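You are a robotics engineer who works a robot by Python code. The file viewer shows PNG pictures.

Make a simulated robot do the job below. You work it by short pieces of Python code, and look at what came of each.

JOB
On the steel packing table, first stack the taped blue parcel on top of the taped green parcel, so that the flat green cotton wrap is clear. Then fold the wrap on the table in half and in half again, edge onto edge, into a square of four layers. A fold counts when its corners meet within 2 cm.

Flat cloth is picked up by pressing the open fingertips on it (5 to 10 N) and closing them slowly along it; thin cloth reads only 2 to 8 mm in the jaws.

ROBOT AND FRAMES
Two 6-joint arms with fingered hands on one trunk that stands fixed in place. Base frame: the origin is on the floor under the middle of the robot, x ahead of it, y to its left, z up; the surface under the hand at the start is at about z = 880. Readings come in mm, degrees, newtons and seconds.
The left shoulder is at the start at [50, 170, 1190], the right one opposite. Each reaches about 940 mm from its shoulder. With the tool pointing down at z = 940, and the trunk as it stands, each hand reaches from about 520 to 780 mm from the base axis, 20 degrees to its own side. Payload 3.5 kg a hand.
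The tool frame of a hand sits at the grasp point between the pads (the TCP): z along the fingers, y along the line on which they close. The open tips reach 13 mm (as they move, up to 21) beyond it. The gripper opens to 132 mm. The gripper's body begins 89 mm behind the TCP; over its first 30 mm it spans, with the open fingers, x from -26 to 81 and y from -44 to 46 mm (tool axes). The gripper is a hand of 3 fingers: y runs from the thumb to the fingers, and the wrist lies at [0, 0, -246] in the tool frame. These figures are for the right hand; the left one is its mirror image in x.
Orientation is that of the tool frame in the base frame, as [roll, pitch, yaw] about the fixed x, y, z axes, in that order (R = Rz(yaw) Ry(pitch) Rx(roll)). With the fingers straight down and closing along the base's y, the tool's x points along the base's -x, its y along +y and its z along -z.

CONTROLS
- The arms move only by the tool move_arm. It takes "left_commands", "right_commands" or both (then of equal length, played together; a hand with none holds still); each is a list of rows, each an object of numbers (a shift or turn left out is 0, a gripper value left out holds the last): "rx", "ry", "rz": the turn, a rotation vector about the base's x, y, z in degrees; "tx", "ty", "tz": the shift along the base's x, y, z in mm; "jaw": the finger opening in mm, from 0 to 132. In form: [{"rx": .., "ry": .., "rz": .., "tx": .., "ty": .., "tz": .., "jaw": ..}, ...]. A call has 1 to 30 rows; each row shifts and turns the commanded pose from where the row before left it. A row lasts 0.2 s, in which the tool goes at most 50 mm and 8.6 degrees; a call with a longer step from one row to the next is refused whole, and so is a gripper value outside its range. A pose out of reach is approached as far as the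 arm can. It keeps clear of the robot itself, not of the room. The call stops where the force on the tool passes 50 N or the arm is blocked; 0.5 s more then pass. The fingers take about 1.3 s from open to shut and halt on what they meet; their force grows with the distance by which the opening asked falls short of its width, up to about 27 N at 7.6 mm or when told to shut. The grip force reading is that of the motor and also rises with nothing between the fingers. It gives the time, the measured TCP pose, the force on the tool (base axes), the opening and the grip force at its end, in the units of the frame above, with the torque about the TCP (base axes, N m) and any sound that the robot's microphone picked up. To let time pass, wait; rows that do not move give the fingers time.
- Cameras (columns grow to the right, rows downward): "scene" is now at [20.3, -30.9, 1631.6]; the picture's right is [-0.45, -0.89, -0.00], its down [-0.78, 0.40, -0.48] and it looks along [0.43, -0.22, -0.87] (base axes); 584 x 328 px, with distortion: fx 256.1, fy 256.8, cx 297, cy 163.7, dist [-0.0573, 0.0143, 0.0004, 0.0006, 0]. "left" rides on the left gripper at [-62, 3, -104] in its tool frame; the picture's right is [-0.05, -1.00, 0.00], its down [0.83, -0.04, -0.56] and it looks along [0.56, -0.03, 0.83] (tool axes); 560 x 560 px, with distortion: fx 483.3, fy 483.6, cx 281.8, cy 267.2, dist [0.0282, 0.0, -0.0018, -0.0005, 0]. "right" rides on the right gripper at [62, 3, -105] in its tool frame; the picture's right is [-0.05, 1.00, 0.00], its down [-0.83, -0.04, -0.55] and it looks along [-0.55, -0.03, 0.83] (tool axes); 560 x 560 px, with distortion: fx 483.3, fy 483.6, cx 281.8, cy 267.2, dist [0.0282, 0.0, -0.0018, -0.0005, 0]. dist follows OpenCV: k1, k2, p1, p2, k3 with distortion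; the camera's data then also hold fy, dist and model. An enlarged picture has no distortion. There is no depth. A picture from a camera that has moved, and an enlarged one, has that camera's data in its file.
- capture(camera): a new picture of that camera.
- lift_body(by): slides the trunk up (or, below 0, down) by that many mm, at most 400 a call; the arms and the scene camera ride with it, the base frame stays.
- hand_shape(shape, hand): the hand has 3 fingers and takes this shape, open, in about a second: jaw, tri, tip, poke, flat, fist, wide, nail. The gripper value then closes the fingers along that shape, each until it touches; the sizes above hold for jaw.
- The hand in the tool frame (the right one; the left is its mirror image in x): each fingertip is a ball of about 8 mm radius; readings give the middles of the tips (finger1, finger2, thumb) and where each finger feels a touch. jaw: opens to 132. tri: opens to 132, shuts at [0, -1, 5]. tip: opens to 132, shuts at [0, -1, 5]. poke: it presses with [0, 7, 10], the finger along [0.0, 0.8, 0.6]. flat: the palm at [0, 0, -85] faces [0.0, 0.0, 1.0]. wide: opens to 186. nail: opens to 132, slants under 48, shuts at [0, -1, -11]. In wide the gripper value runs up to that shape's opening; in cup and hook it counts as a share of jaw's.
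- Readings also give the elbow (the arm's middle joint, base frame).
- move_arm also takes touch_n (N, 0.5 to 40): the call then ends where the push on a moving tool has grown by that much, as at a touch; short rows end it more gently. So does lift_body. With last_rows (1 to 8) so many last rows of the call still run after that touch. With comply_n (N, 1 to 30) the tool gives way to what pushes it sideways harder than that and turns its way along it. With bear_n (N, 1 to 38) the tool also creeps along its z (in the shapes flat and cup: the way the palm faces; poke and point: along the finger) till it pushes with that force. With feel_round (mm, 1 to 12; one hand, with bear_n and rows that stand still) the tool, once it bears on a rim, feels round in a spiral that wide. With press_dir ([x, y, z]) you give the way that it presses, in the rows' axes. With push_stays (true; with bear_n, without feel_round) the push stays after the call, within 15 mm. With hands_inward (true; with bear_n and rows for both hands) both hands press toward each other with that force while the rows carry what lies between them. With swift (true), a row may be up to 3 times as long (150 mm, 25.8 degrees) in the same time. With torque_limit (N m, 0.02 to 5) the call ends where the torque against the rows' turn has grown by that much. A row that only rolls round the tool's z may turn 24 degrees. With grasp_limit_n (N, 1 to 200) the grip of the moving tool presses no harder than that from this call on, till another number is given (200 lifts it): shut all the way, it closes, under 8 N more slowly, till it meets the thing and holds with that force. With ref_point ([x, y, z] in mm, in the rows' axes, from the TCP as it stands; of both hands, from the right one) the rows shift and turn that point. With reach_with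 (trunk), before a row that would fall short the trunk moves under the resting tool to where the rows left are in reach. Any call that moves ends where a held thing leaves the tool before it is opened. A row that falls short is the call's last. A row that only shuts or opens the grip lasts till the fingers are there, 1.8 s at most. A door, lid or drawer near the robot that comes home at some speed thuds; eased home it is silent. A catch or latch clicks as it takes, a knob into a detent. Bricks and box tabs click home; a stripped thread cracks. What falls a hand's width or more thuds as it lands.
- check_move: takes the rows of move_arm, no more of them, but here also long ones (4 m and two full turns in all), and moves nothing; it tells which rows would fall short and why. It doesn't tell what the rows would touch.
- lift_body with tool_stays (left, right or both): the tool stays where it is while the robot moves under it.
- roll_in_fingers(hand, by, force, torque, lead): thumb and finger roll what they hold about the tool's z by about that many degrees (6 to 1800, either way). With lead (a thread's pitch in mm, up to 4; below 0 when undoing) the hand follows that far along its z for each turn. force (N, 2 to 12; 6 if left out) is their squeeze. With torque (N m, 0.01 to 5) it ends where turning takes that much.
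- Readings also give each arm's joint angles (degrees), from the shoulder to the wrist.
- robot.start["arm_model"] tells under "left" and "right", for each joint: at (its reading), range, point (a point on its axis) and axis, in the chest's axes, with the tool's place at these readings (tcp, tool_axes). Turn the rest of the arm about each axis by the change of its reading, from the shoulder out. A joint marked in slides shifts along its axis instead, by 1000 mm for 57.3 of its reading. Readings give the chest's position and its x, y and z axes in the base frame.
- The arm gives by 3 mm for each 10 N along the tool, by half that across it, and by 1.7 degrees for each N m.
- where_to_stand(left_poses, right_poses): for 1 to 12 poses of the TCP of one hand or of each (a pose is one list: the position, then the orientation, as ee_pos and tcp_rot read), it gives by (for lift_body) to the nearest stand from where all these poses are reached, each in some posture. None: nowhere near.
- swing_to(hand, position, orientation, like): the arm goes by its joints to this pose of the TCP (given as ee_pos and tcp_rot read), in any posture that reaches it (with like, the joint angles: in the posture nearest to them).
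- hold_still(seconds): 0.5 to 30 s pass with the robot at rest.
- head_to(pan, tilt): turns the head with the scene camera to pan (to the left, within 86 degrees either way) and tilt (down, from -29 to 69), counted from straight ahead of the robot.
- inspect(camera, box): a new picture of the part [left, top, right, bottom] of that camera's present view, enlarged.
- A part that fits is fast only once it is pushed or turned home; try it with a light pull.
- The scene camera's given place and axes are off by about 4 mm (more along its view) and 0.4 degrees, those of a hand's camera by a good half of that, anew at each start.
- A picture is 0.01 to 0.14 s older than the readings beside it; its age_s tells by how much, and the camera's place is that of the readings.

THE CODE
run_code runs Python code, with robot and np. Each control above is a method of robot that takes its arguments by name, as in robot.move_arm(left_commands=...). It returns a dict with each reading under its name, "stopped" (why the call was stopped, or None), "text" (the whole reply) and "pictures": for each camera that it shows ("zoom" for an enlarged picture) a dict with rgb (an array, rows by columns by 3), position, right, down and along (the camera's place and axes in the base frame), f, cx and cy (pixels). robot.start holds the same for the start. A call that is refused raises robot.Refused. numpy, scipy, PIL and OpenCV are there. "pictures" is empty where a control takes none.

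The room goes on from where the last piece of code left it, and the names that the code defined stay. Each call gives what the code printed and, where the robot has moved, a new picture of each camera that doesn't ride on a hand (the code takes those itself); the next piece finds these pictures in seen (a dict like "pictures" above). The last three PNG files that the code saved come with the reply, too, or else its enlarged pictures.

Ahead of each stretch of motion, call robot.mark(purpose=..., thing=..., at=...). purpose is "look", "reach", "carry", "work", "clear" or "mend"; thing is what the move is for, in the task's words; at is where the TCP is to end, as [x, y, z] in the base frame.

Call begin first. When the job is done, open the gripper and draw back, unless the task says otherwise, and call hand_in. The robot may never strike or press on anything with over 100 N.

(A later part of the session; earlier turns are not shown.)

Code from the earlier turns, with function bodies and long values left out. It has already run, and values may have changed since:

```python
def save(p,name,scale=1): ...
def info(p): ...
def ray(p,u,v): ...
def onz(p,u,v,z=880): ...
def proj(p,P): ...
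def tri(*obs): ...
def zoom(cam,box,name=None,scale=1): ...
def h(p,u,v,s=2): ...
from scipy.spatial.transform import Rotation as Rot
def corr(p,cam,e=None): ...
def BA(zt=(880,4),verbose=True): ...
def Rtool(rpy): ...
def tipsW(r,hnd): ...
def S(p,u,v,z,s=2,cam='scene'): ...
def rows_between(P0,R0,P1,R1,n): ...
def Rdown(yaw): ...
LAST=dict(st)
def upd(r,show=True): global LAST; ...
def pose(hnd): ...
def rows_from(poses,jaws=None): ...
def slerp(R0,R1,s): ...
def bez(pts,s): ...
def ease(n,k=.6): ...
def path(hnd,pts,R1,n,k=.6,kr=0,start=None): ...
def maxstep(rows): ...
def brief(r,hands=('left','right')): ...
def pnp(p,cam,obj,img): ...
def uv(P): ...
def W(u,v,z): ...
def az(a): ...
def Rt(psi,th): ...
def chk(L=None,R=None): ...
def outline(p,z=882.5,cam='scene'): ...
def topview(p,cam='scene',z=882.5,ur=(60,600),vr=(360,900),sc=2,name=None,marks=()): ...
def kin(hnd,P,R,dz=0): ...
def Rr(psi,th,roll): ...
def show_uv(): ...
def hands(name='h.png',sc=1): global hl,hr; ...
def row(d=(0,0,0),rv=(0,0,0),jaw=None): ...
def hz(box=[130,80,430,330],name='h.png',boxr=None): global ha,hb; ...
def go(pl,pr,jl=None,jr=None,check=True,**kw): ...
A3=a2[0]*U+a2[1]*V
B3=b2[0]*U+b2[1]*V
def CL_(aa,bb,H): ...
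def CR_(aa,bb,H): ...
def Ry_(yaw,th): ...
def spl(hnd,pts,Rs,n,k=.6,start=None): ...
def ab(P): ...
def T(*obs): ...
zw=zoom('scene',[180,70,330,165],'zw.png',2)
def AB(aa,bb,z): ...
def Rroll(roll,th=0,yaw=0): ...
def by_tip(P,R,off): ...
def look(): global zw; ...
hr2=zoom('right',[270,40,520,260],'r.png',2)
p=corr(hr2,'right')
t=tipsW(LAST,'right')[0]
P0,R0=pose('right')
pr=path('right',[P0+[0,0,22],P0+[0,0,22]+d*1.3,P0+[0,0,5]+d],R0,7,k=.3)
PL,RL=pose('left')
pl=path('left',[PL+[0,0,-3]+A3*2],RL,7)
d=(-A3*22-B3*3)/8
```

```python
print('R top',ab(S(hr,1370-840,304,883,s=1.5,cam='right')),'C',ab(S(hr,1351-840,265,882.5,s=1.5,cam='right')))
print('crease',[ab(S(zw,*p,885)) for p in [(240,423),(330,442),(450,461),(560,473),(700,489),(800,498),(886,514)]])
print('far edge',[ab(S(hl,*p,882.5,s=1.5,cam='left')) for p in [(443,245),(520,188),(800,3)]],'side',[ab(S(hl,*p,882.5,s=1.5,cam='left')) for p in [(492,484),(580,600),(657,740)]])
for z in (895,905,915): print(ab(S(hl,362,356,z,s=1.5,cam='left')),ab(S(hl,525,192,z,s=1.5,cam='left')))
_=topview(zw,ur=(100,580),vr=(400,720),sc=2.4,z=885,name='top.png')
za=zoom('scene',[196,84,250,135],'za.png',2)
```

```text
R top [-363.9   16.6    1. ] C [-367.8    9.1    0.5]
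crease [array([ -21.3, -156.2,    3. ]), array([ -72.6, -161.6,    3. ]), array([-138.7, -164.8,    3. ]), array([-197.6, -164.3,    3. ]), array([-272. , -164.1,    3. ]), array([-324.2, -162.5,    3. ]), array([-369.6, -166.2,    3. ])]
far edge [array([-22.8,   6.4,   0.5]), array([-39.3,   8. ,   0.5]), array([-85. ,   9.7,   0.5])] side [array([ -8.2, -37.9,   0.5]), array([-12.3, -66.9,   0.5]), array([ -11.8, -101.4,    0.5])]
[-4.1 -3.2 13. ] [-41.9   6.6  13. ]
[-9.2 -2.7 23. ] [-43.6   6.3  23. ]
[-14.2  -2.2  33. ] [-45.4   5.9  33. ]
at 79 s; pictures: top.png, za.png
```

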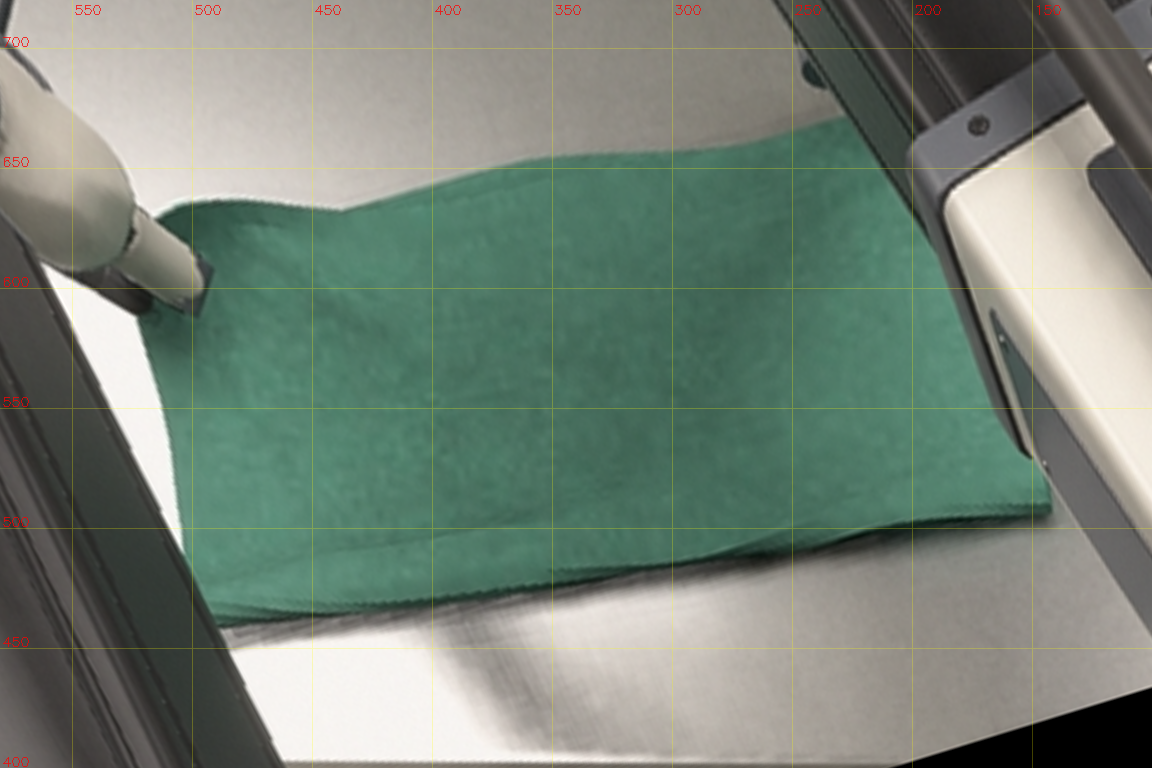

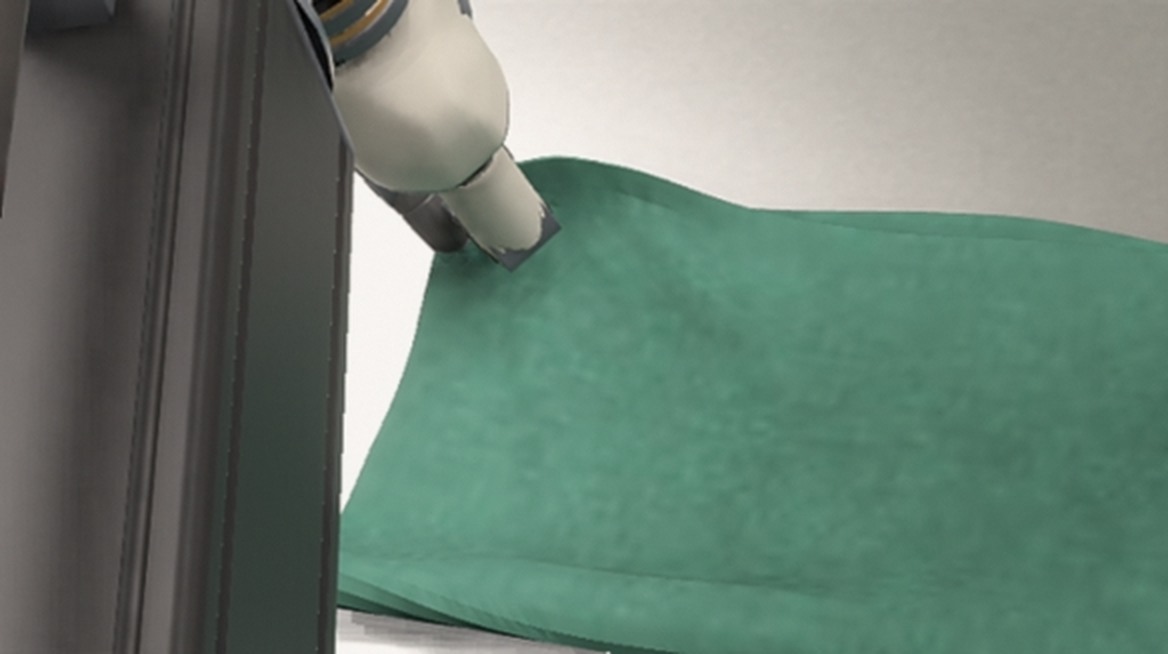

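```python
cp=[(-26,-35,55),(-47,-85,103),(-67,-128,116),(-57,-124,86),(-38,-90,55),(-25,-56,30),(-20,-34,17)]
th=[17,6,-3,-3,5,13,18]
OFF=(-5.5,-.5,6.3)
Rs=[Rroll(4,t,-30) for t in th]
wp=[by_tip(AB(a,b,882+H),R,OFF) for (a,b,H),R in zip(cp,Rs)]
pl=spl('left',[w[0] for w in wp],Rs,22,k=.3)
pin=tipsW(LAST,'right')[0]-[0,0,8]
print([round(np.linalg.norm(p[0]+p[1]@np.array(OFF)-pin)) for p in pl],[kin('left',*p) for p in pl][::2])
robot.mark(purpose='mend',thing='left top corner of the green cotton wrap',at=list(pl[-1][0]))
r=go(pl,None)
if r:
    look(); _=topview(zw,ur=(100,580),vr=(400,720),sc=2.4,z=885,name='top.png')
```

```text
[332, 331, 330, 330, 329, 329, 330, 330, 331, 331, 331, 330, 329, 329, 329, 329, 329, 330, 330, 331, 331, 331, 331] [(688, 63), (679, 66), (670, 73), (665, 83), (659, 92), (655, 97), (659, 95), (662, 89), (665, 81), (668, 74), (670, 70), (672, 67)]
[(np.float64(24.757368097715318), np.float64(4.12761271587142))]
t 84.1 stopped None
  left {'ee_pos': [767.1, -36.5, 901.5], 'tcp_rot': [167.1, 13.5, 112.3], 'wrist_force': [-0.4, -0.4, -0.6], 'moment': [-0.01, -0.01, 0.04], 'opening': 0.0, 'finger_force': 11.9, 'fingertips': [[-11.8, 3.8, 7.2], [11.8, -3.4, 2.9], [-0.2, -4.0, 3.9]]}
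  right {'ee_pos': [603.8, -362.1, 904.8], 'tcp_rot': [-164.5, 5.8, 146.4], 'wrist_force': [-0.8, 0.0, 2.9], 'moment': [0.06, -0.03, -0.02], 'opening': 44.6, 'finger_force': 0.1, 'fingertips': [[12.1, 31.0, 4.9], [-12.5, 31.2, 5.0], [-0.6, -32.0, 4.1]]}
   left_joint angles: [-15.3, 85.4, 0.0, 14.3, 2.8, -67.0, 38.5] | right_joint angles: [12.2, 85.3, 0.0, 9.4, -16.5, -85.9, -66.5] | left joints allow a turn about the tool's z of: [210.0, -130.0]
left [511.6 572.7 901.5] tips [array([511.4, 586.7, 898.3]), array([513.4, 561.9, 895.3]), array([508.3, 572.7, 897. ])]
right [164.9 684.5 904.8] tips [array([191. , 668.5, 890.6]), array([195.8, 692.5, 893. ]), array([133.6, 690.6, 909.4])]
at 85 s; pictures: scene, h.png, zw.png, top.png
```

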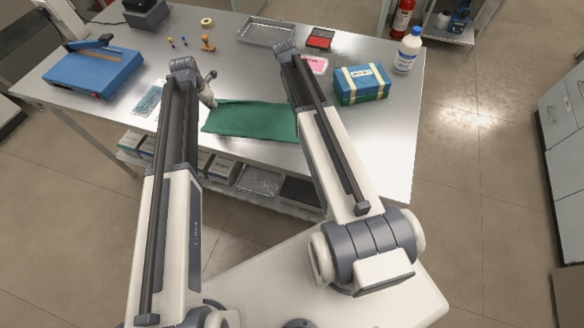

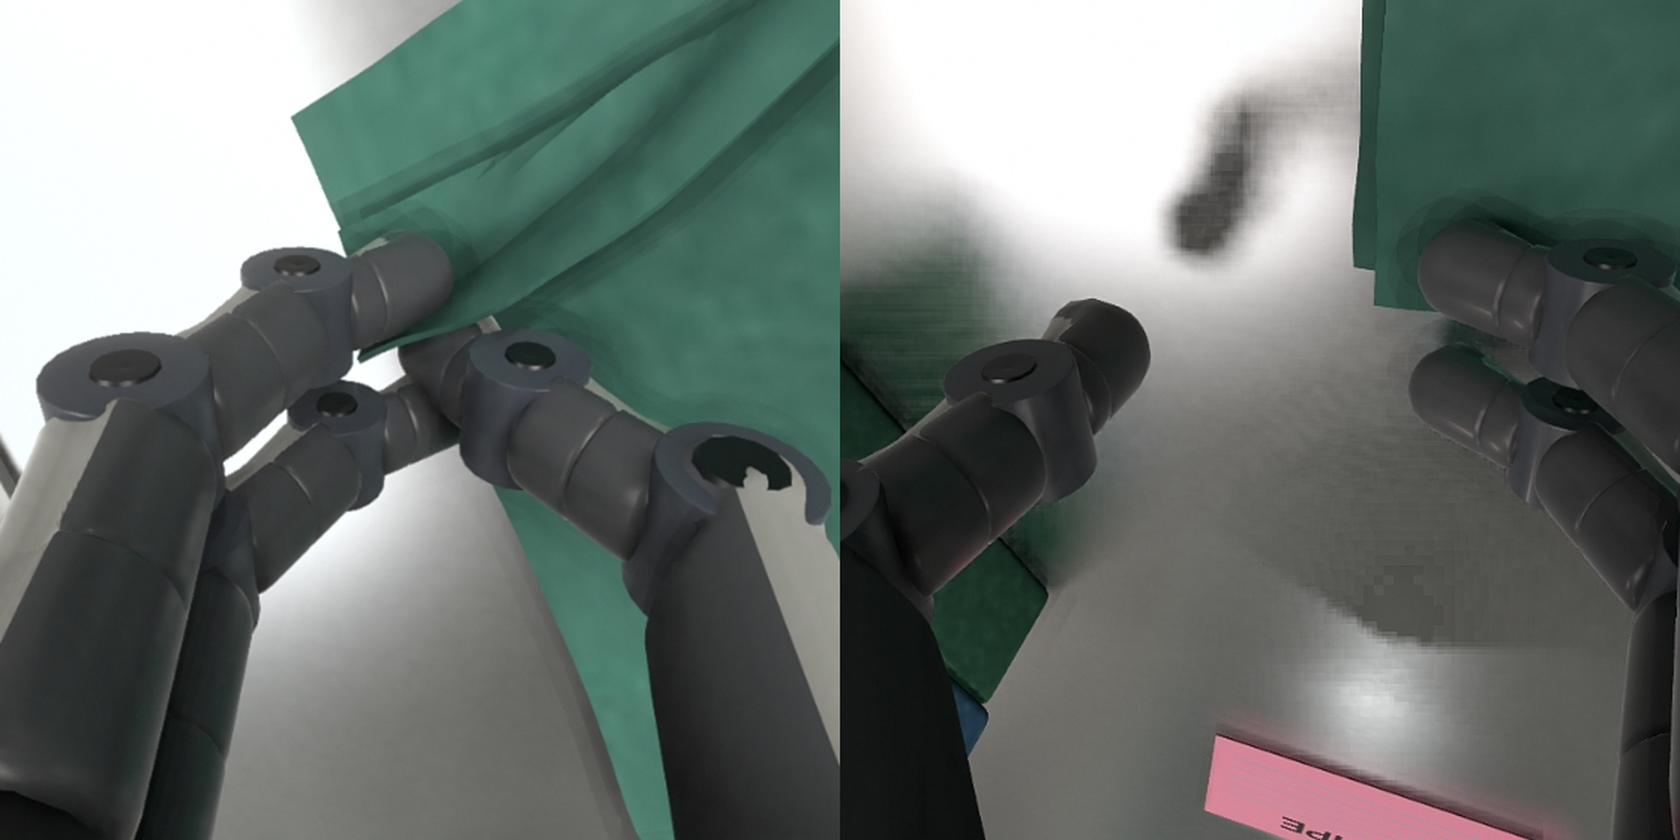

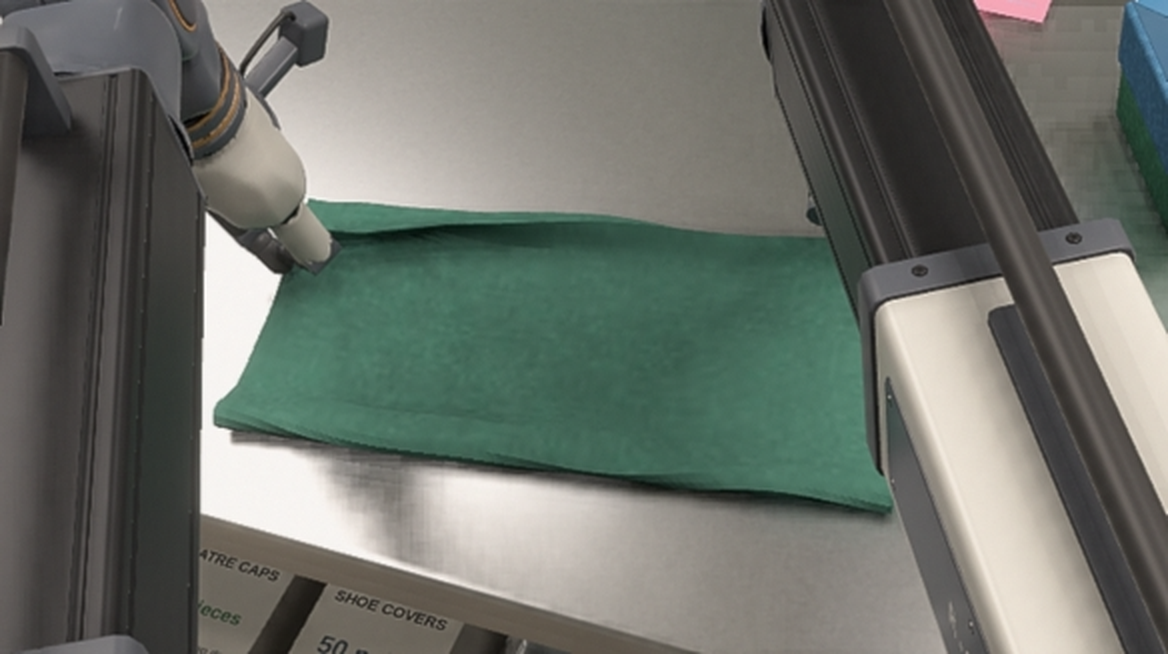

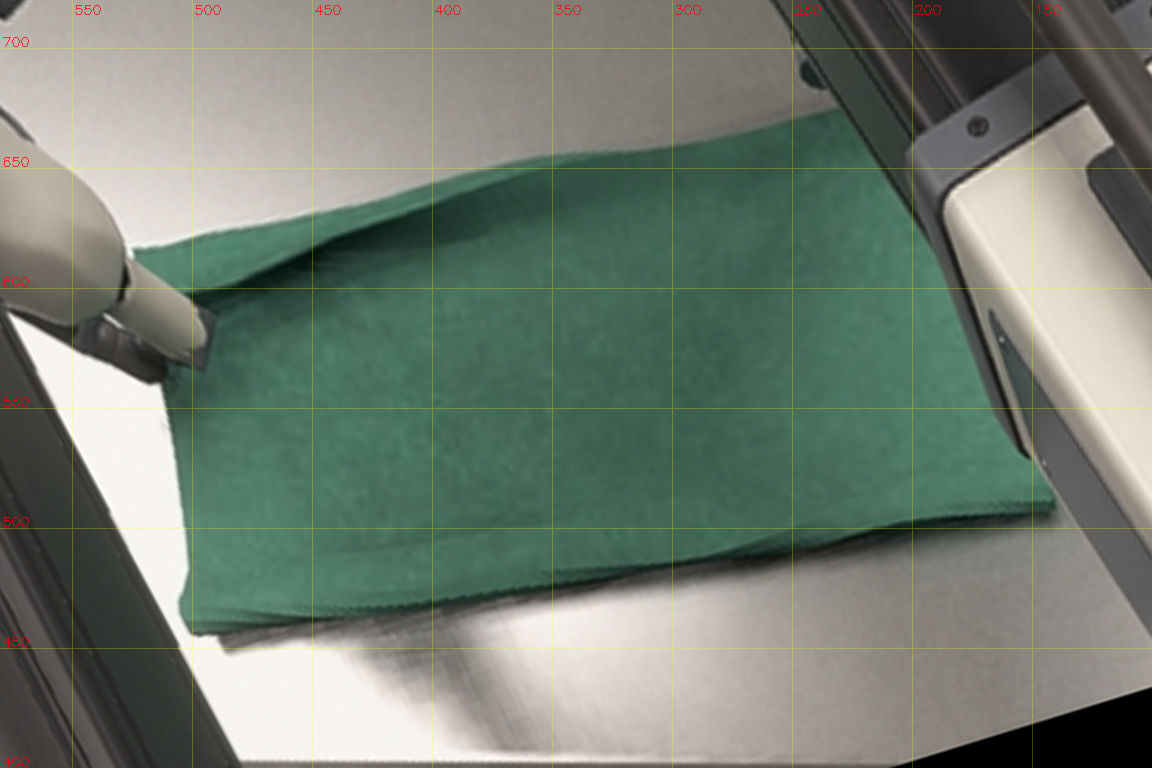

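```python
print('D',ab(S(hl,292,117,882.5,s=1.5,cam='left')))
for z in (885,890,895): print(z,'cusp',ab(S(hl,339,232,z,s=1.5,cam='left')),ab(S(hl,362,215,z,s=1.5,cam='left')),ab(S(hl,590,105,z,s=1.5,cam='left')))
for z in (895,900,905): print(z,'corner',ab(S(hl,358,358,z,s=1.5,cam='left')),'edge',ab(S(hl,640,225,z,s=1.5,cam='left')),ab(S(hl,835,45,z,s=1.5,cam='left')))
print('crease',[ab(S(zw,*p,885)) for p in [(216,424),(240,428),(330,442),(450,461),(560,473),(700,489),(800,498),(888,513)]])
print('R top',ab(S(hr,1374-840,305,883,s=1.5,cam='right')),'C',ab(S(hr,1352-840,266,882.5,s=1.5,cam='right')))
za=zoom('scene',[194,92,240,140],'za.png',2)
hl2=zoom('left',[170,50,400,280],'l.png',2)
```

```text
D [-7.8  5.6  0.5]
885 cusp [ -7.  -15.9   3. ] [-12.4 -15.1   3. ] [-55.2 -16.4   3. ]
890 cusp [ -8.8 -16.1   8. ] [-13.9 -15.4   8. ] [-55.1 -16.6   8. ]
895 cusp [-10.5 -16.4  13. ] [-15.5 -15.6  13. ] [-55.  -16.8  13. ]
895 corner [ -3.1 -37.2  13. ] edge [-55.3 -36.2  13. ] [-86.7 -24.8  13. ]
900 corner [ -5.2 -36.6  18. ] edge [-55.2 -35.6  18. ] [-85.3 -24.7  18. ]
905 corner [ -7.2 -36.   23. ] edge [-55.1 -35.   23. ] [-83.8 -24.6  23. ]
crease [array([  -8.8, -158.6,    3. ]), array([ -22.3, -159.4,    3. ]), array([ -72.4, -161.6,    3. ]), array([-138.5, -164.8,    3. ]), array([-197.5, -164.3,    3. ]), array([-271.8, -164.1,    3. ]), array([-324. , -162.5,    3. ]), array([-370.3, -165.4,    3. ])]
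R top [-362.8   16.8    1. ] C [-367.2    9.3    0.5]
at 89 s; pictures: za.png, l.png
```

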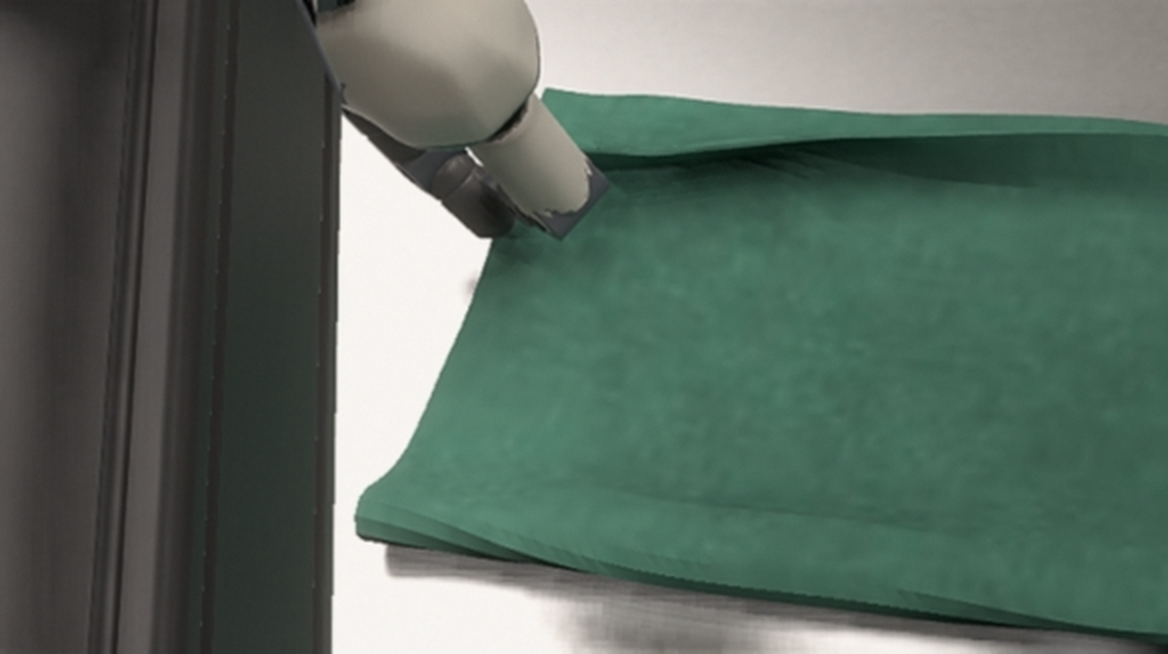

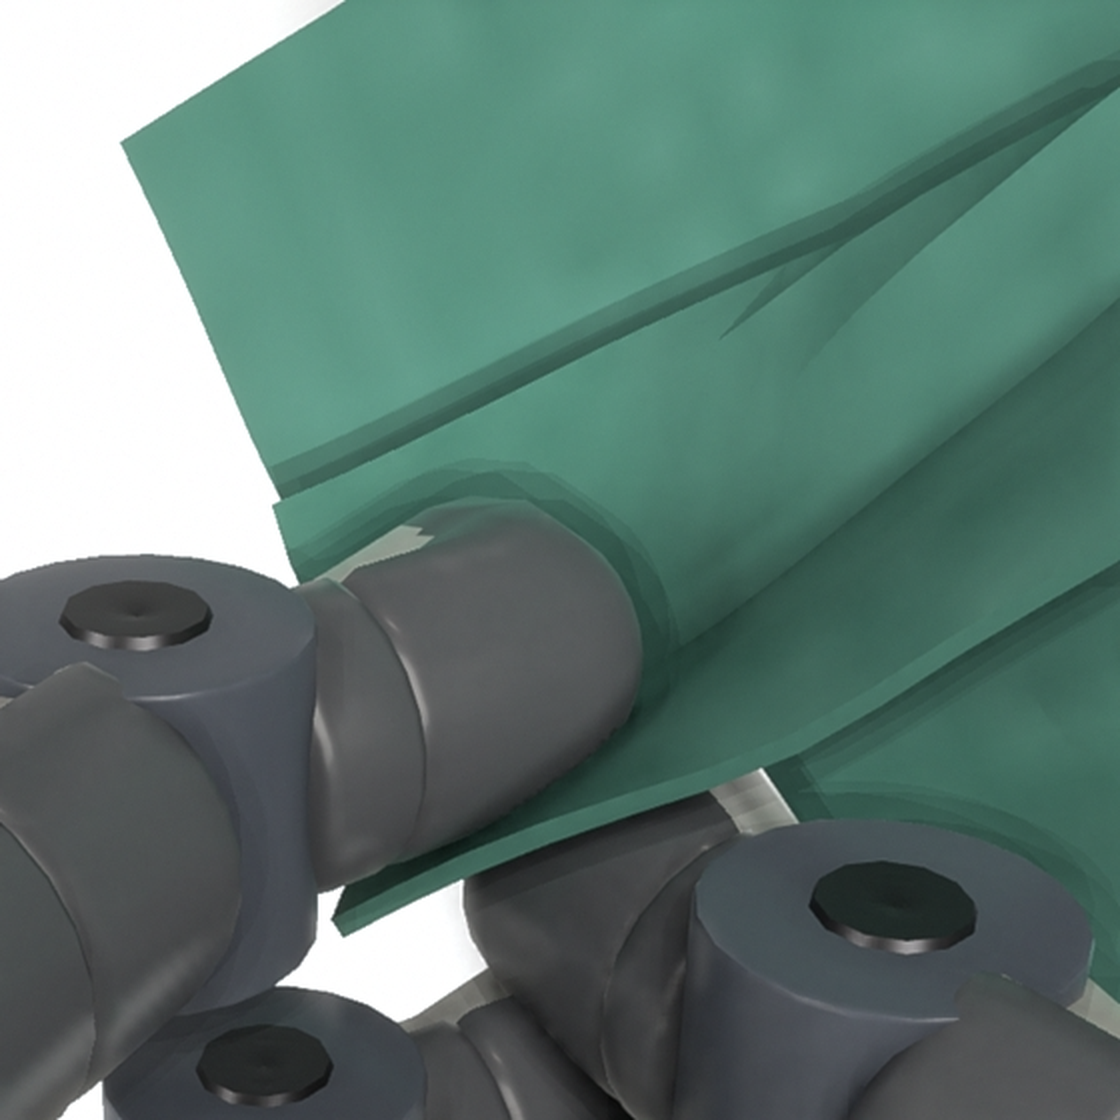

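```python
P0,R0=pose('left'); T0=tipsW(LAST,'left')[2]; print(ab(T0))
def thumb(j): return (0,-(j/2+9),4.1)
js=[14,28,42,54,54,54,54,54,54,54,54,54]
tp=[T0+[0,0,1],T0+[0,0,1],T0+[0,0,1],T0+[0,0,1]]+[AB(a,b,z) for a,b,z in [(-21,-34,898),(-21,-27,897.5),(-20,-19,897),(-19,-11,896),(-18,-4,895.5),(-17,1,896),(-17,2,904),(-20,-2,918)]]
Rs=[slerp(R0,Rroll(10,23,-30),min(1,(i+1)/9)) for i in range(12)]
pl=[(P0,R0)]+[by_tip(t,R,thumb(j)) for t,R,j in zip(tp,Rs,js)]
print([kin('left',*p) for p in pl])
robot.mark(purpose='mend',thing='left top corner of the green cotton wrap',at=list(pl[-1][0]))
r=go(pl,None,jl=js)
if r:
    look(); _=topview(zw,ur=(100,580),vr=(400,720),sc=2.4,z=885,name='top.png')
```

```text
[-18.4 -42.3  15. ]
[(671, 67), (676, 66), (678, 66), (680, 65), (682, 65), (685, 64), (689, 63), (694, 62), (699, 61), (703, 61), (708, 61), (708, 61), (703, 62)]
[(np.float64(14.86606874731853), np.float64(0.8481651039221285))]
left hand would fall short: row 9, 10 (row 9: joint 3 at its end (1 is at the shoulder); short by 9.0 mm and 1.0 degrees; no clear posture reaches the last pose from here; it does with the tool turned by [10.0, -27.0, 7.0] degrees about the base axes; with reach_with the robot looks for a place from which the rows are in reach)
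left fingertips at the last pose, as now bent (base frame): [[836.0, -60.0, 931.0], [820.0, -40.0, 926.0], [824.0, -52.0, 928.0]]
[(671, 67), (676, 66), (678, 66), (680, 65), (682, 65), (685, 64), (689, 63), (694, 62), (699, 61), (703, 61), (708, 61), (708, 61), (703, 62)]
at 89 s; pictures: scene
```

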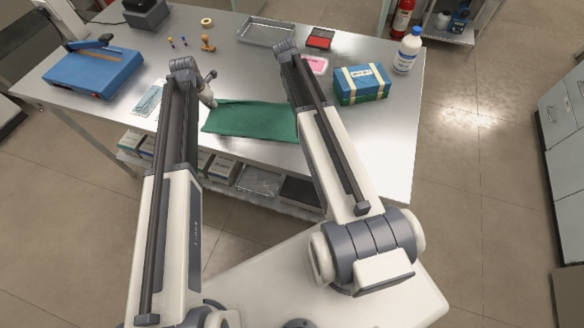

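```python
Rs=[slerp(R0,Rroll(10,30,-30),min(1,(i+1)/9)) for i in range(12)]
pl=[(P0,R0)]+[by_tip(t,R,thumb(j)) for t,R,j in zip(tp,Rs,js)]
print([kin('left',*p) for p in pl])
robot.mark(purpose='mend',thing='left top corner of the green cotton wrap',at=list(pl[-1][0]))
r=go(pl,None,jl=js)
if r:
    look(); _=topview(zw,ur=(100,580),vr=(400,720),sc=2.4,z=885,name='top.png')
```

```text
[(671, 67), (673, 66), (673, 64), (672, 63), (670, 61), (671, 60), (672, 58), (674, 56), (677, 55), (678, 53), (683, 53), (683, 54), (677, 55)]
[(np.float64(14.86606874731853), np.float64(1.4687457217515743))]
t 91.6 stopped None
  left {'ee_pos': [825.2, -49.0, 935.2], 'tcp_rot': [155.2, 19.7, 107.5], 'wrist_force': [0.5, 0.0, 0.2], 'moment': [-0.04, -0.03, -0.01], 'opening': 53.8, 'finger_force': 0.0, 'fingertips': [[-12.5, 34.3, 4.8], [12.6, 35.0, 5.2], [0.7, -36.2, 4.1]]}
  right {'ee_pos': [603.8, -362.1, 904.5], 'tcp_rot': [-164.5, 5.8, 146.4], 'wrist_force': [0.1, 0.8, 1.7], 'moment': [0.02, -0.01, -0.02], 'opening': 44.7, 'finger_force': 0.2, 'fingertips': [[11.8, 29.6, 5.5], [-12.5, 31.2, 5.0], [-0.6, -32.0, 4.1]]}
   left_joint angles: [-15.3, 86.4, 0.0, 14.8, 2.2, -55.2, 36.4] | right_joint angles: [12.2, 85.3, 0.0, 9.4, -16.5, -85.9, -66.5] | left joints allow a turn about the tool's z of: [210.0, -130.0]
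left [543.4 622.9 935.2] tips [array([568.8, 645.9, 948.9]), array([580.6, 625.4, 940.3]), array([513.3, 613.3, 917.2])]
right [164.9 684.5 904.5] tips [array([189.5, 669.1, 890.2]), array([195.8, 692.5, 892.7]), array([133.6, 690.6, 909.1])]
at 92 s; pictures: scene, h.png, zw.png, top.png
```

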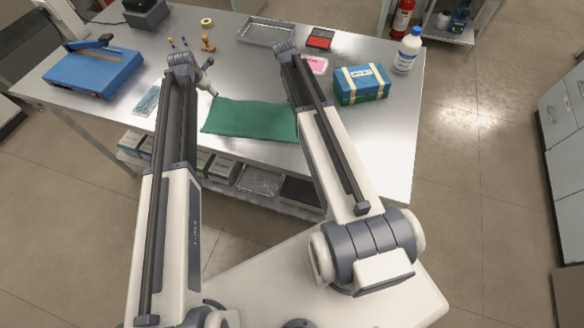

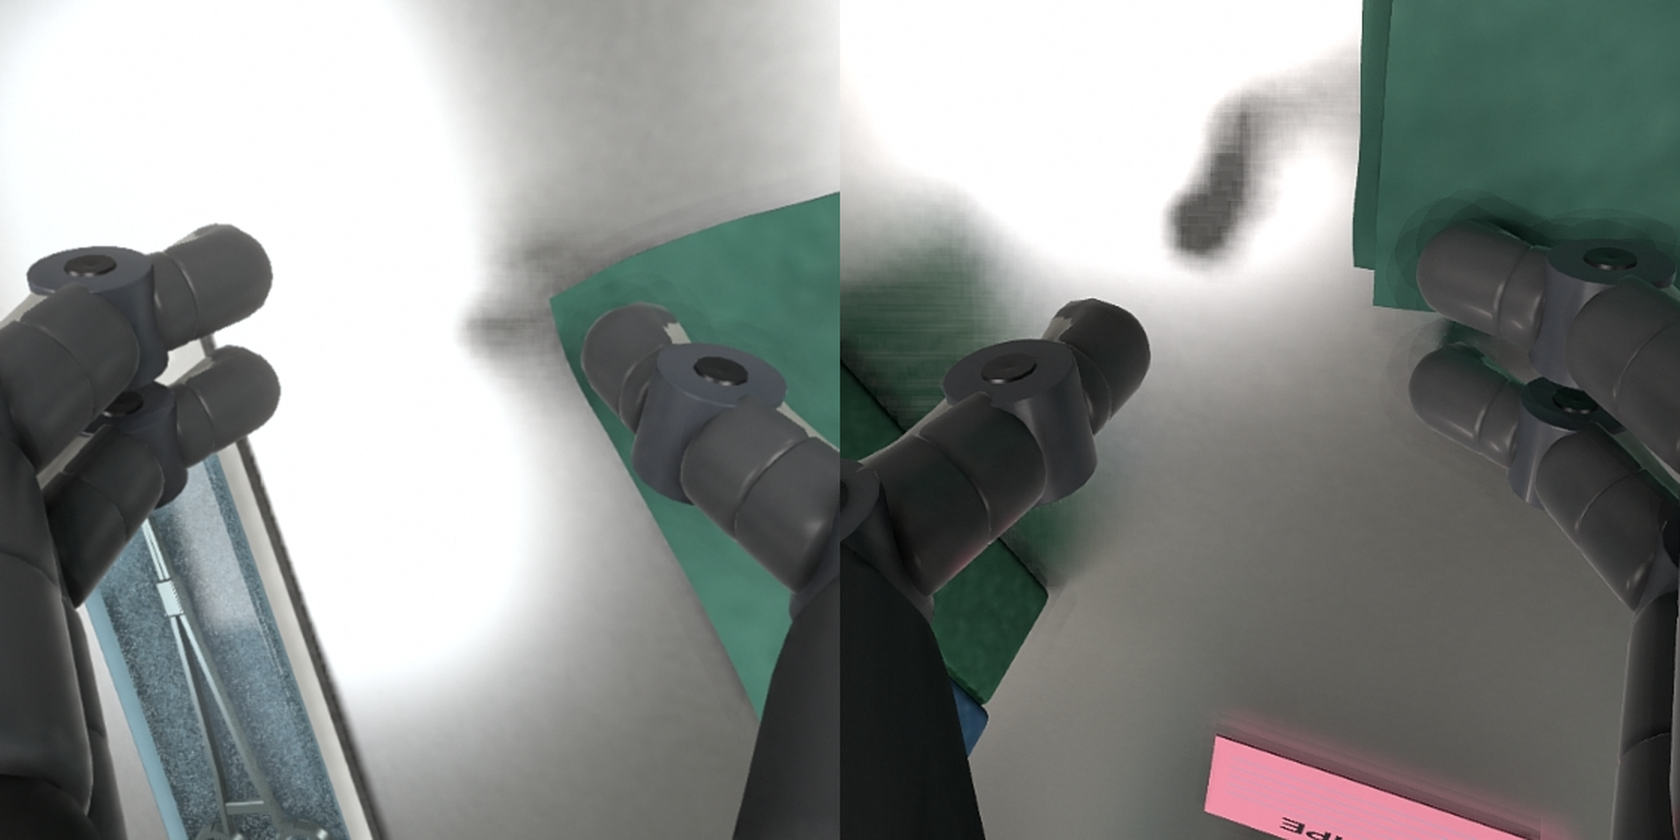

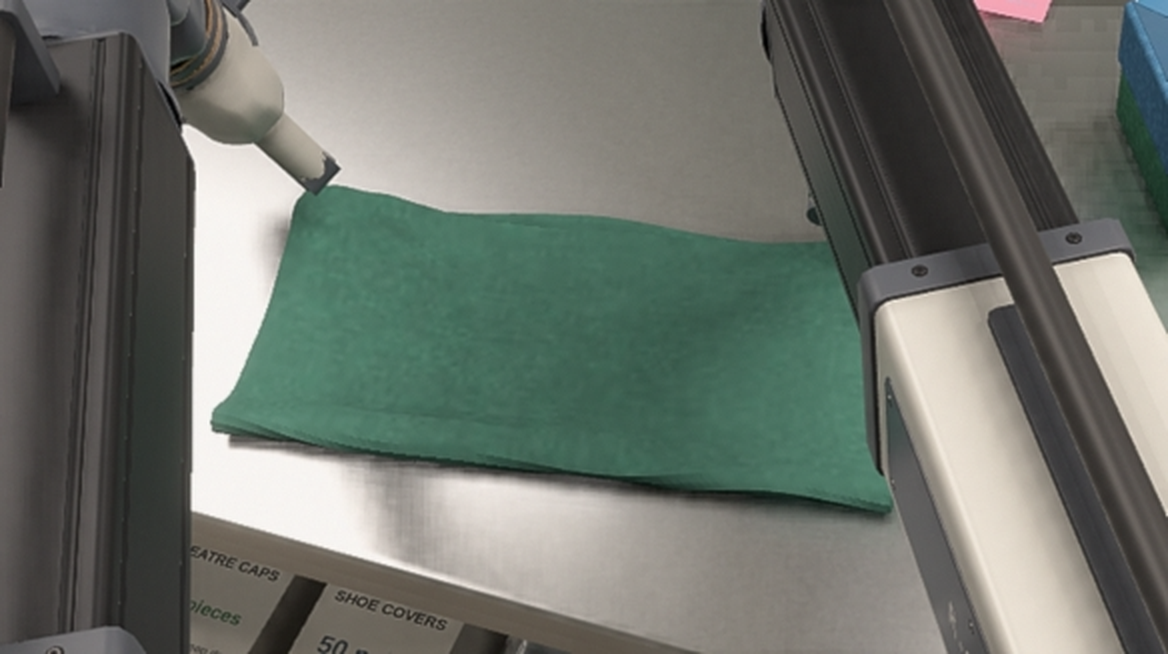

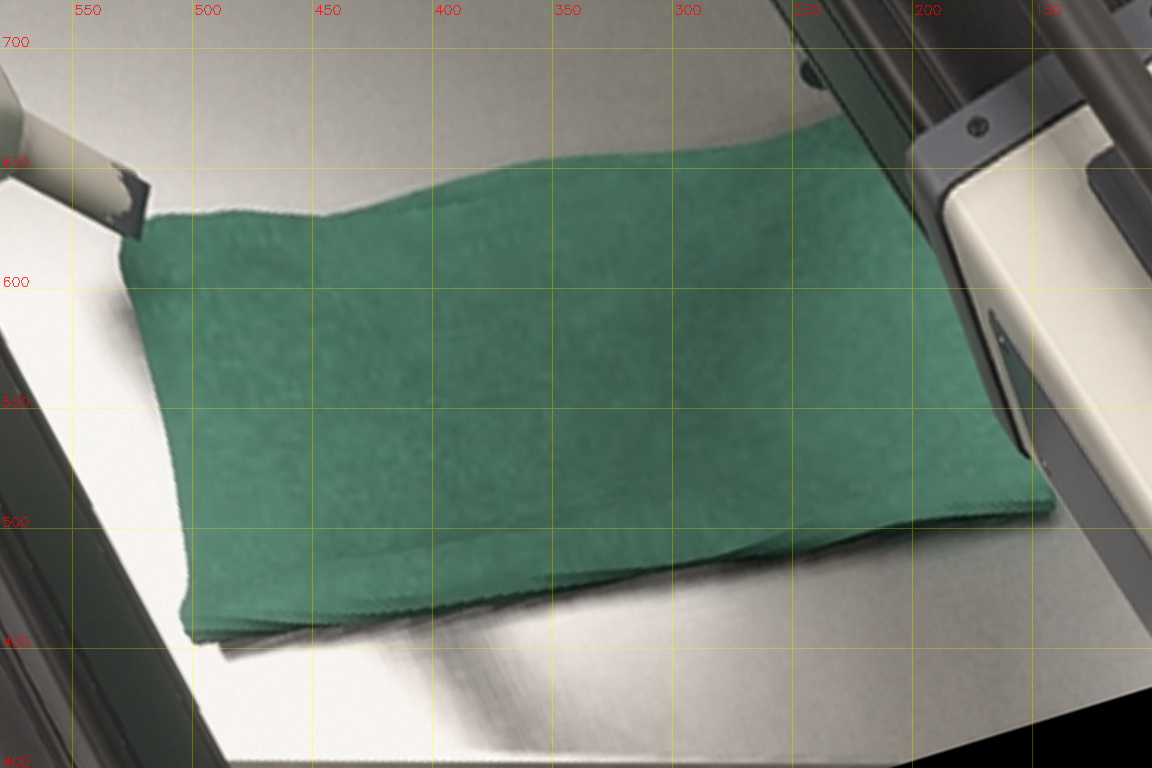

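```python
for z in (883,888,893): 
    P=S(hl,550,298,z,s=1.5,cam='left'); print(z,'corner',ab(P),proj(corr(zw,'scene'),P)*2,'edge',ab(S(hl,700,232,z,s=1.5,cam='left')),ab(S(hl,838,192,z,s=1.5,cam='left')),'side',ab(S(hl,600,420,z,s=1.5,cam='left')))
print('scene edge',[ab(S(zw,*p,883)) for p in [(293,210),(335,185),(390,196),(445,212)]])
print('crease',[ab(S(zw,*p,885)) for p in [(212,430),(240,432),(330,444)]])
za=zoom('scene',[205,82,250,110],'za.png',2)
```

```text
883 corner [-4.8 17.2  1. ] [309.  181.9] edge [-38.3  16.7   1. ] [-62.7  12.7   1. ] side [ -4.4 -12.5   1. ]
888 corner [-5.9 17.   6. ] [308.2 176.2] edge [-38.3  16.5   6. ] [-62.   12.6   6. ] side [ -5.5 -11.8   6. ]
893 corner [-7.  16.8 11. ] [307.4 170.4] edge [-38.4  16.3  11. ] [-61.4  12.5  11. ] side [ -6.6 -11.1  11. ]
scene edge [array([-1.9, -4.8,  1. ]), array([-20.2,  17.2,   1. ]), array([-54.3,  13.2,   1. ]), array([-89.2,   5.6,   1. ])]
crease [array([  -7.9, -162.7,    3. ]), array([ -23.1, -161.9,    3. ]), array([ -72.8, -162.9,    3. ])]
at 92 s; pictures: za.png
```

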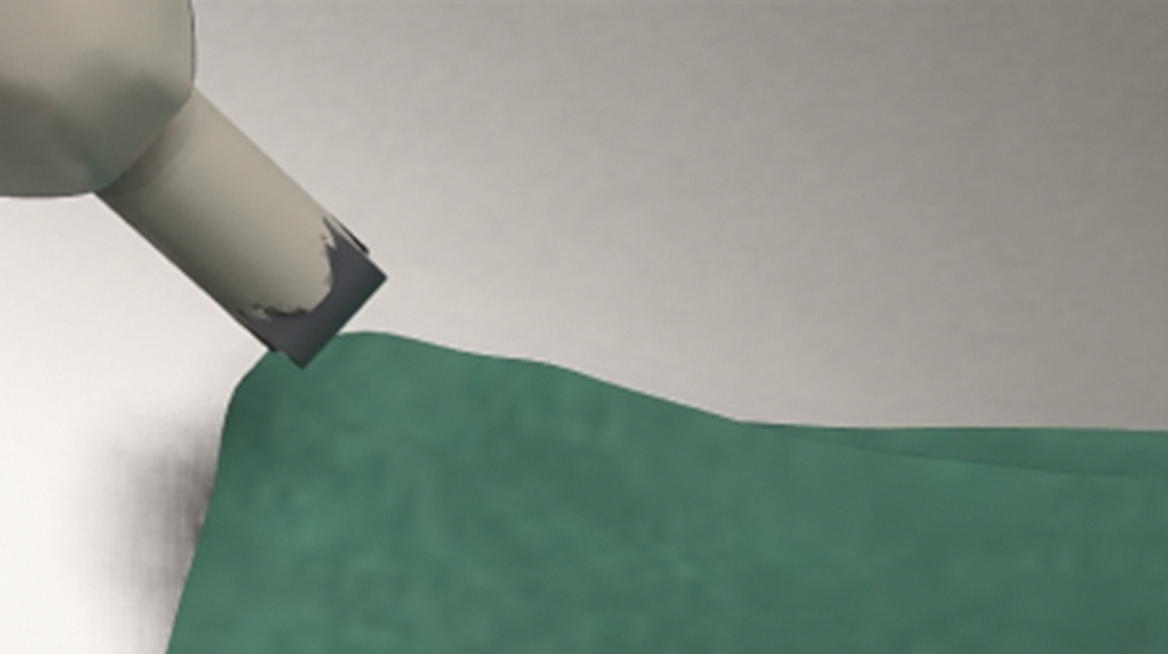

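```python
print('top side',[ab(S(hr,x-840,y,883.5,s=1.5,cam='right')) for x,y in [(1390,5),(1380,150),(1374,260)]],'bottom side',[ab(S(hr,x-840,y,882.5,s=1.5,cam='right')) for x,y in [(1363,5),(1359,150)]])
def Rq(lean,th=0,yaw=0): # lean>0: wrist toward +a
    return Rroll(-lean,th,yaw)
n=22
PL,RL=pose('left')
pl=path('left',[PL+[0,0,70],AB(-150,-140,1000),AB(-270,-150,960)],Rq(25,0,-180+1e-3),n,k=.5,kr=.15)
# keep the turn clockwise
print(Rot.from_matrix(pl[-1][1]@RL.T).as_rotvec(degrees=True))
P0,R0=pose('right')
tg=AB(-337.5,-8,901)
pr=path('right',[P0+[0,0,30],tg+[0,0,28],tg],Rq(0),12,k=.6,kr=.6); pr=pr+[pr[-1]]*(n-12)
print([kin('left',*p) for p in pl][::2])
print([round(float(min(t[2] for t in [p[0]+p[1]@np.array(o) for o in [(12,25,5),(-12,25,5),(0,-27,4)]]))) for p in pr[:13]])
print(maxstep(rows_from(pl)),robot.check_move(left_commands=rows_from(pl),right_commands=rows_from(pr))['text'])
```

```text
top side [array([-362.9,  -32.8,    1.5]), array([-363.2,  -12.4,    1.5]), array([-363.1,    7.1,    1.5])] bottom side [array([-366.9,  -32.6,    0.5]), array([-366.7,  -11.9,    0.5])]
[  15.  -21. -141.]
[(679, 55), (676, 56), (671, 58), (662, 62), (650, 66), (633, 71), (615, 76), (600, 81), (590, 85), (588, 88), (593, 91), (604, 93)]
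[892, 896, 901, 907, 911, 914, 916, 915, 912, 908, 904, 899, 896]
(np.float64(23.776635962889863), np.float64(7.000644614737449)) every row is in reach
left fingertips at the last pose, as now bent (base frame): [[501.0, -203.0, 970.0], [521.0, -217.0, 970.0], [548.0, -157.0, 941.0]]
right fingertips at the last pose, as now bent (base frame): [[615.0, -287.0, 896.0], [636.0, -300.0, 895.0], [589.0, -344.0, 897.0]]
at 92 s; pictures: scene
```

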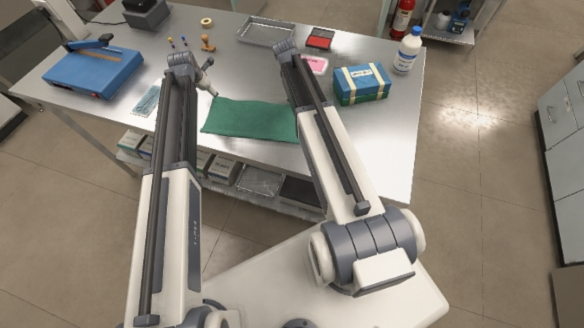

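```python
robot.mark(purpose='reach',thing='right end of the folded green cotton wrap',at=list(AB(-337.5,-8,895)))
r=go(pl,pr,jl=[None]*8+[48,42,36,30,25]+[25]*9,jr=[None,None,None,38,31,25]+[25]*16,check=False)
print([ab(t) for t in tipsW(LAST,'right')]); look()
```

```text
[(np.float64(23.776635962889863), np.float64(7.000644614737449)), (np.float64(7.101805098597648), np.float64(1.7814863119453568))]
t 96.5 stopped None
  left {'ee_pos': [531.1, -181.7, 960.4], 'tcp_rot': [155.1, 0.0, -35.1], 'wrist_force': [0.4, 0.1, 0.0], 'moment': [0.01, 0.0, 0.0], 'opening': 24.0, 'finger_force': 0.2, 'fingertips': [[-11.9, 21.5, 5.6], [11.7, 21.3, 6.2], [0.0, -21.2, 3.9]]}
  right {'ee_pos': [607.8, -318.0, 900.2], 'tcp_rot': [179.8, 0.1, 144.6], 'wrist_force': [0.7, -0.2, -0.1], 'moment': [0.0, -0.04, -0.01], 'opening': 25.7, 'finger_force': 0.1, 'fingertips': [[11.3, 19.7, 5.5], [-12.5, 20.7, 5.2], [-0.2, -20.8, 4.5]]}
   left_joint angles: [-26.3, 89.5, 0.0, 10.4, 24.7, -93.3, -98.3] | right_joint angles: [14.9, 85.9, 0.0, 9.0, 0.1, -85.7, -69.6] | left joints allow a turn about the tool's z of: [70.0, -270.0] | right joints allow a turn about the tool's z of: [240.0, -100.0]
left [242.7 506.2 960.4] tips [array([219.1, 498. , 964.4]), array([222.9, 521.3, 963.7]), array([260. , 503.3, 947.9])]
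right [199.2 656.4 900.2] tips [array([216.9, 642.1, 894.7]), array([221.6, 665.5, 895.1]), array([178.7, 659.9, 895.6])]
[array([-317.3,  -20.2,   12.7]), array([-316.3,    3.6,   13.1]), array([-357.8,   -8.8,   13.6])]
at 96 s; pictures: scene, h.png, zw.png
```

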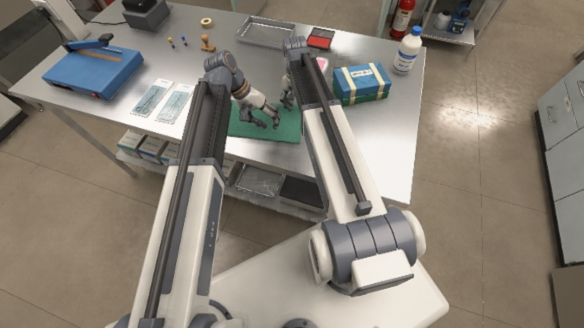

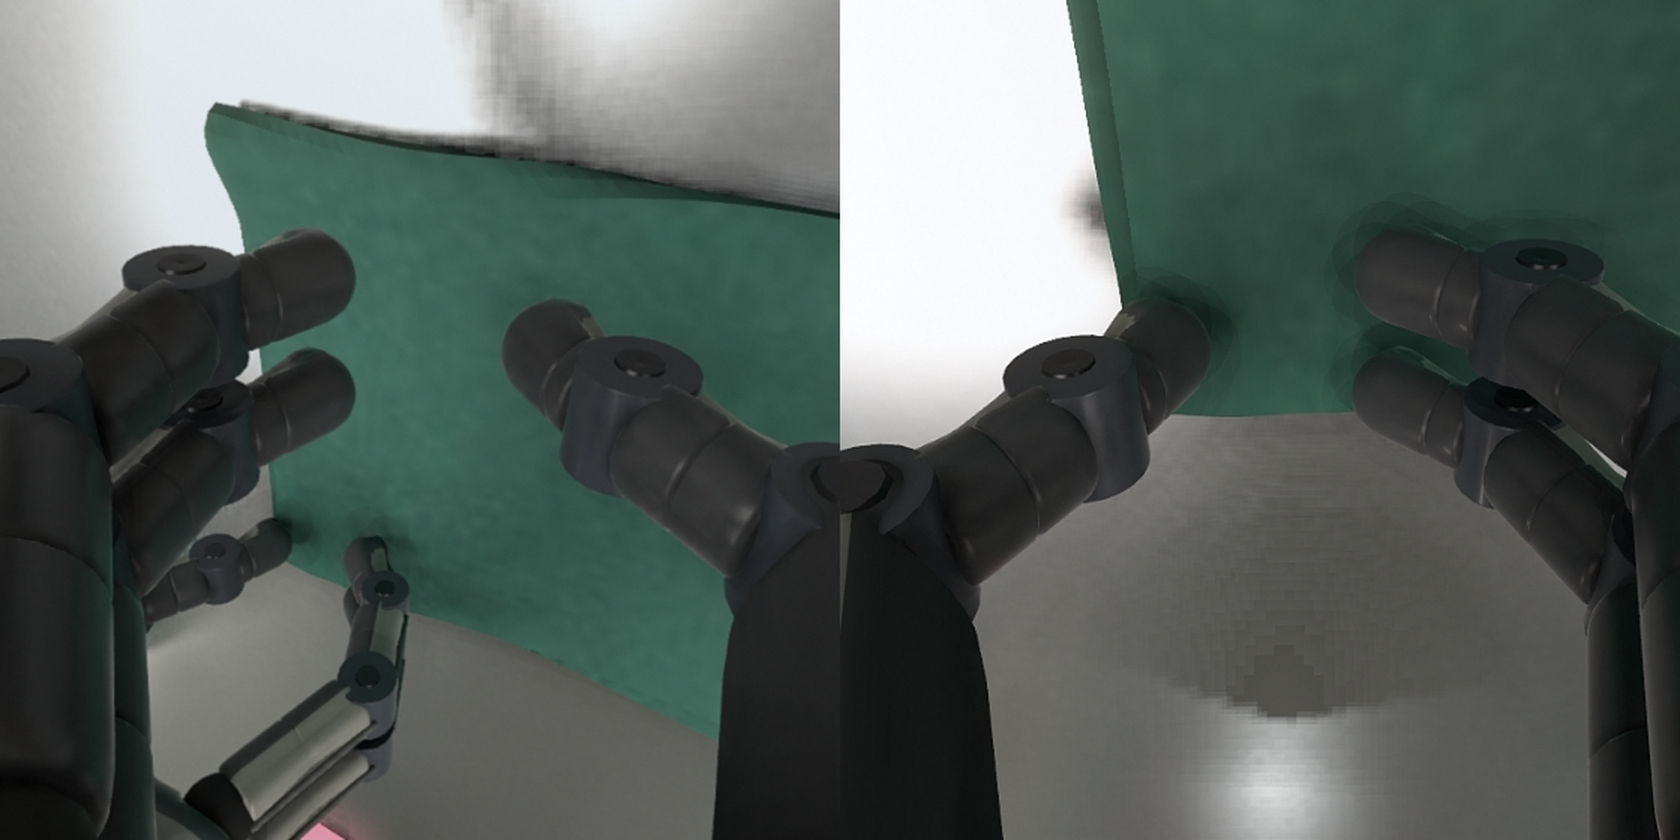

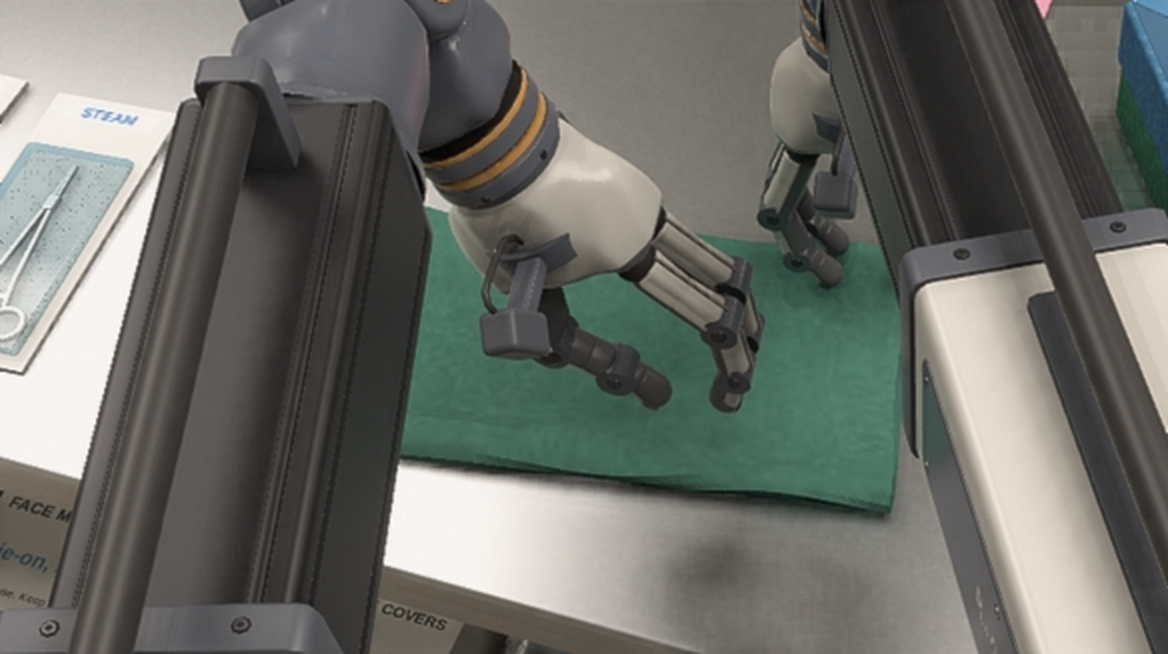

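```python
robot.mark(purpose='work',thing='pinch the loose right corners of the green cotton wrap',at=list(AB(-327,-8,893)))
r=brief(robot.move_arm(right_commands=[row((0,0,-3))]+[{}]*5,bear_n=8),['right'])
print([ab(t) for t in tipsW(LAST,'right')])
r=brief(robot.move_arm(right_commands=[row(A3*1.6,jaw=j) for j in (21,17,13,9,5,0)]+[dict(jaw=0)]*2,bear_n=8,grasp_limit_n=18),['right'])
print([ab(t) for t in tipsW(LAST,'right')]); hz(box=[130,310,290,470],boxr=[140,90,420,370])
```

```text
t 97.8 stopped None
  right {'ee_pos': [608.4, -318.3, 896.1], 'tcp_rot': [179.9, 0.2, 144.7], 'wrist_force': [1.0, -0.5, 8.3], 'moment': [-0.05, -0.01, -0.04], 'opening': 24.9, 'finger_force': 0.1, 'fingertips': [[11.3, 19.7, 5.5], [-12.5, 20.7, 5.2], [-0.2, -20.8, 4.5]]}
   left_mean force: [-0.12, 0.11, -0.13] | left_joint angles: [-26.3, 89.5, 0.0, 10.5, 24.7, -93.3, -98.2] | right_mean force: [0.27, -0.2, 7.69] | right_joint angles: [14.9, 85.3, 0.0, 9.0, 0.0, -85.0, -69.5] | right joints allow a turn about the tool's z of: [240.0, -100.0]
[array([-317.2,  -19.6,    8.6]), array([-316.2,    4.2,    9. ]), array([-357.7,   -8.1,    9.6])]
t 99.9 stopped None
  right {'ee_pos': [612.3, -310.9, 893.0], 'tcp_rot': [179.9, 0.1, 144.7], 'wrist_force': [-0.3, -1.5, 8.9], 'moment': [0.03, -0.03, -0.02], 'opening': 5.8, 'finger_force': 18.1, 'fingertips': [[11.7, 7.4, 2.9], [-11.8, 4.8, 2.9], [0.7, -5.2, 1.0]]}
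   left_mean force: [0.38, -0.01, 0.21] | left_joint angles: [-26.3, 89.5, 0.0, 10.5, 24.7, -93.3, -98.2] | right_mean force: [-0.74, -1.46, 9.51] | right_joint angles: [14.1, 85.1, 0.0, 9.2, 0.0, -84.8, -68.7] | right joints allow a turn about the tool's z of: [240.0, -100.0]
[array([-321.2,  -21.1,    8.1]), array([-323.8,    2.4,    8.1]), array([-333.8,  -10.1,   10. ])]
at 100 s; pictures: scene, h.png
```

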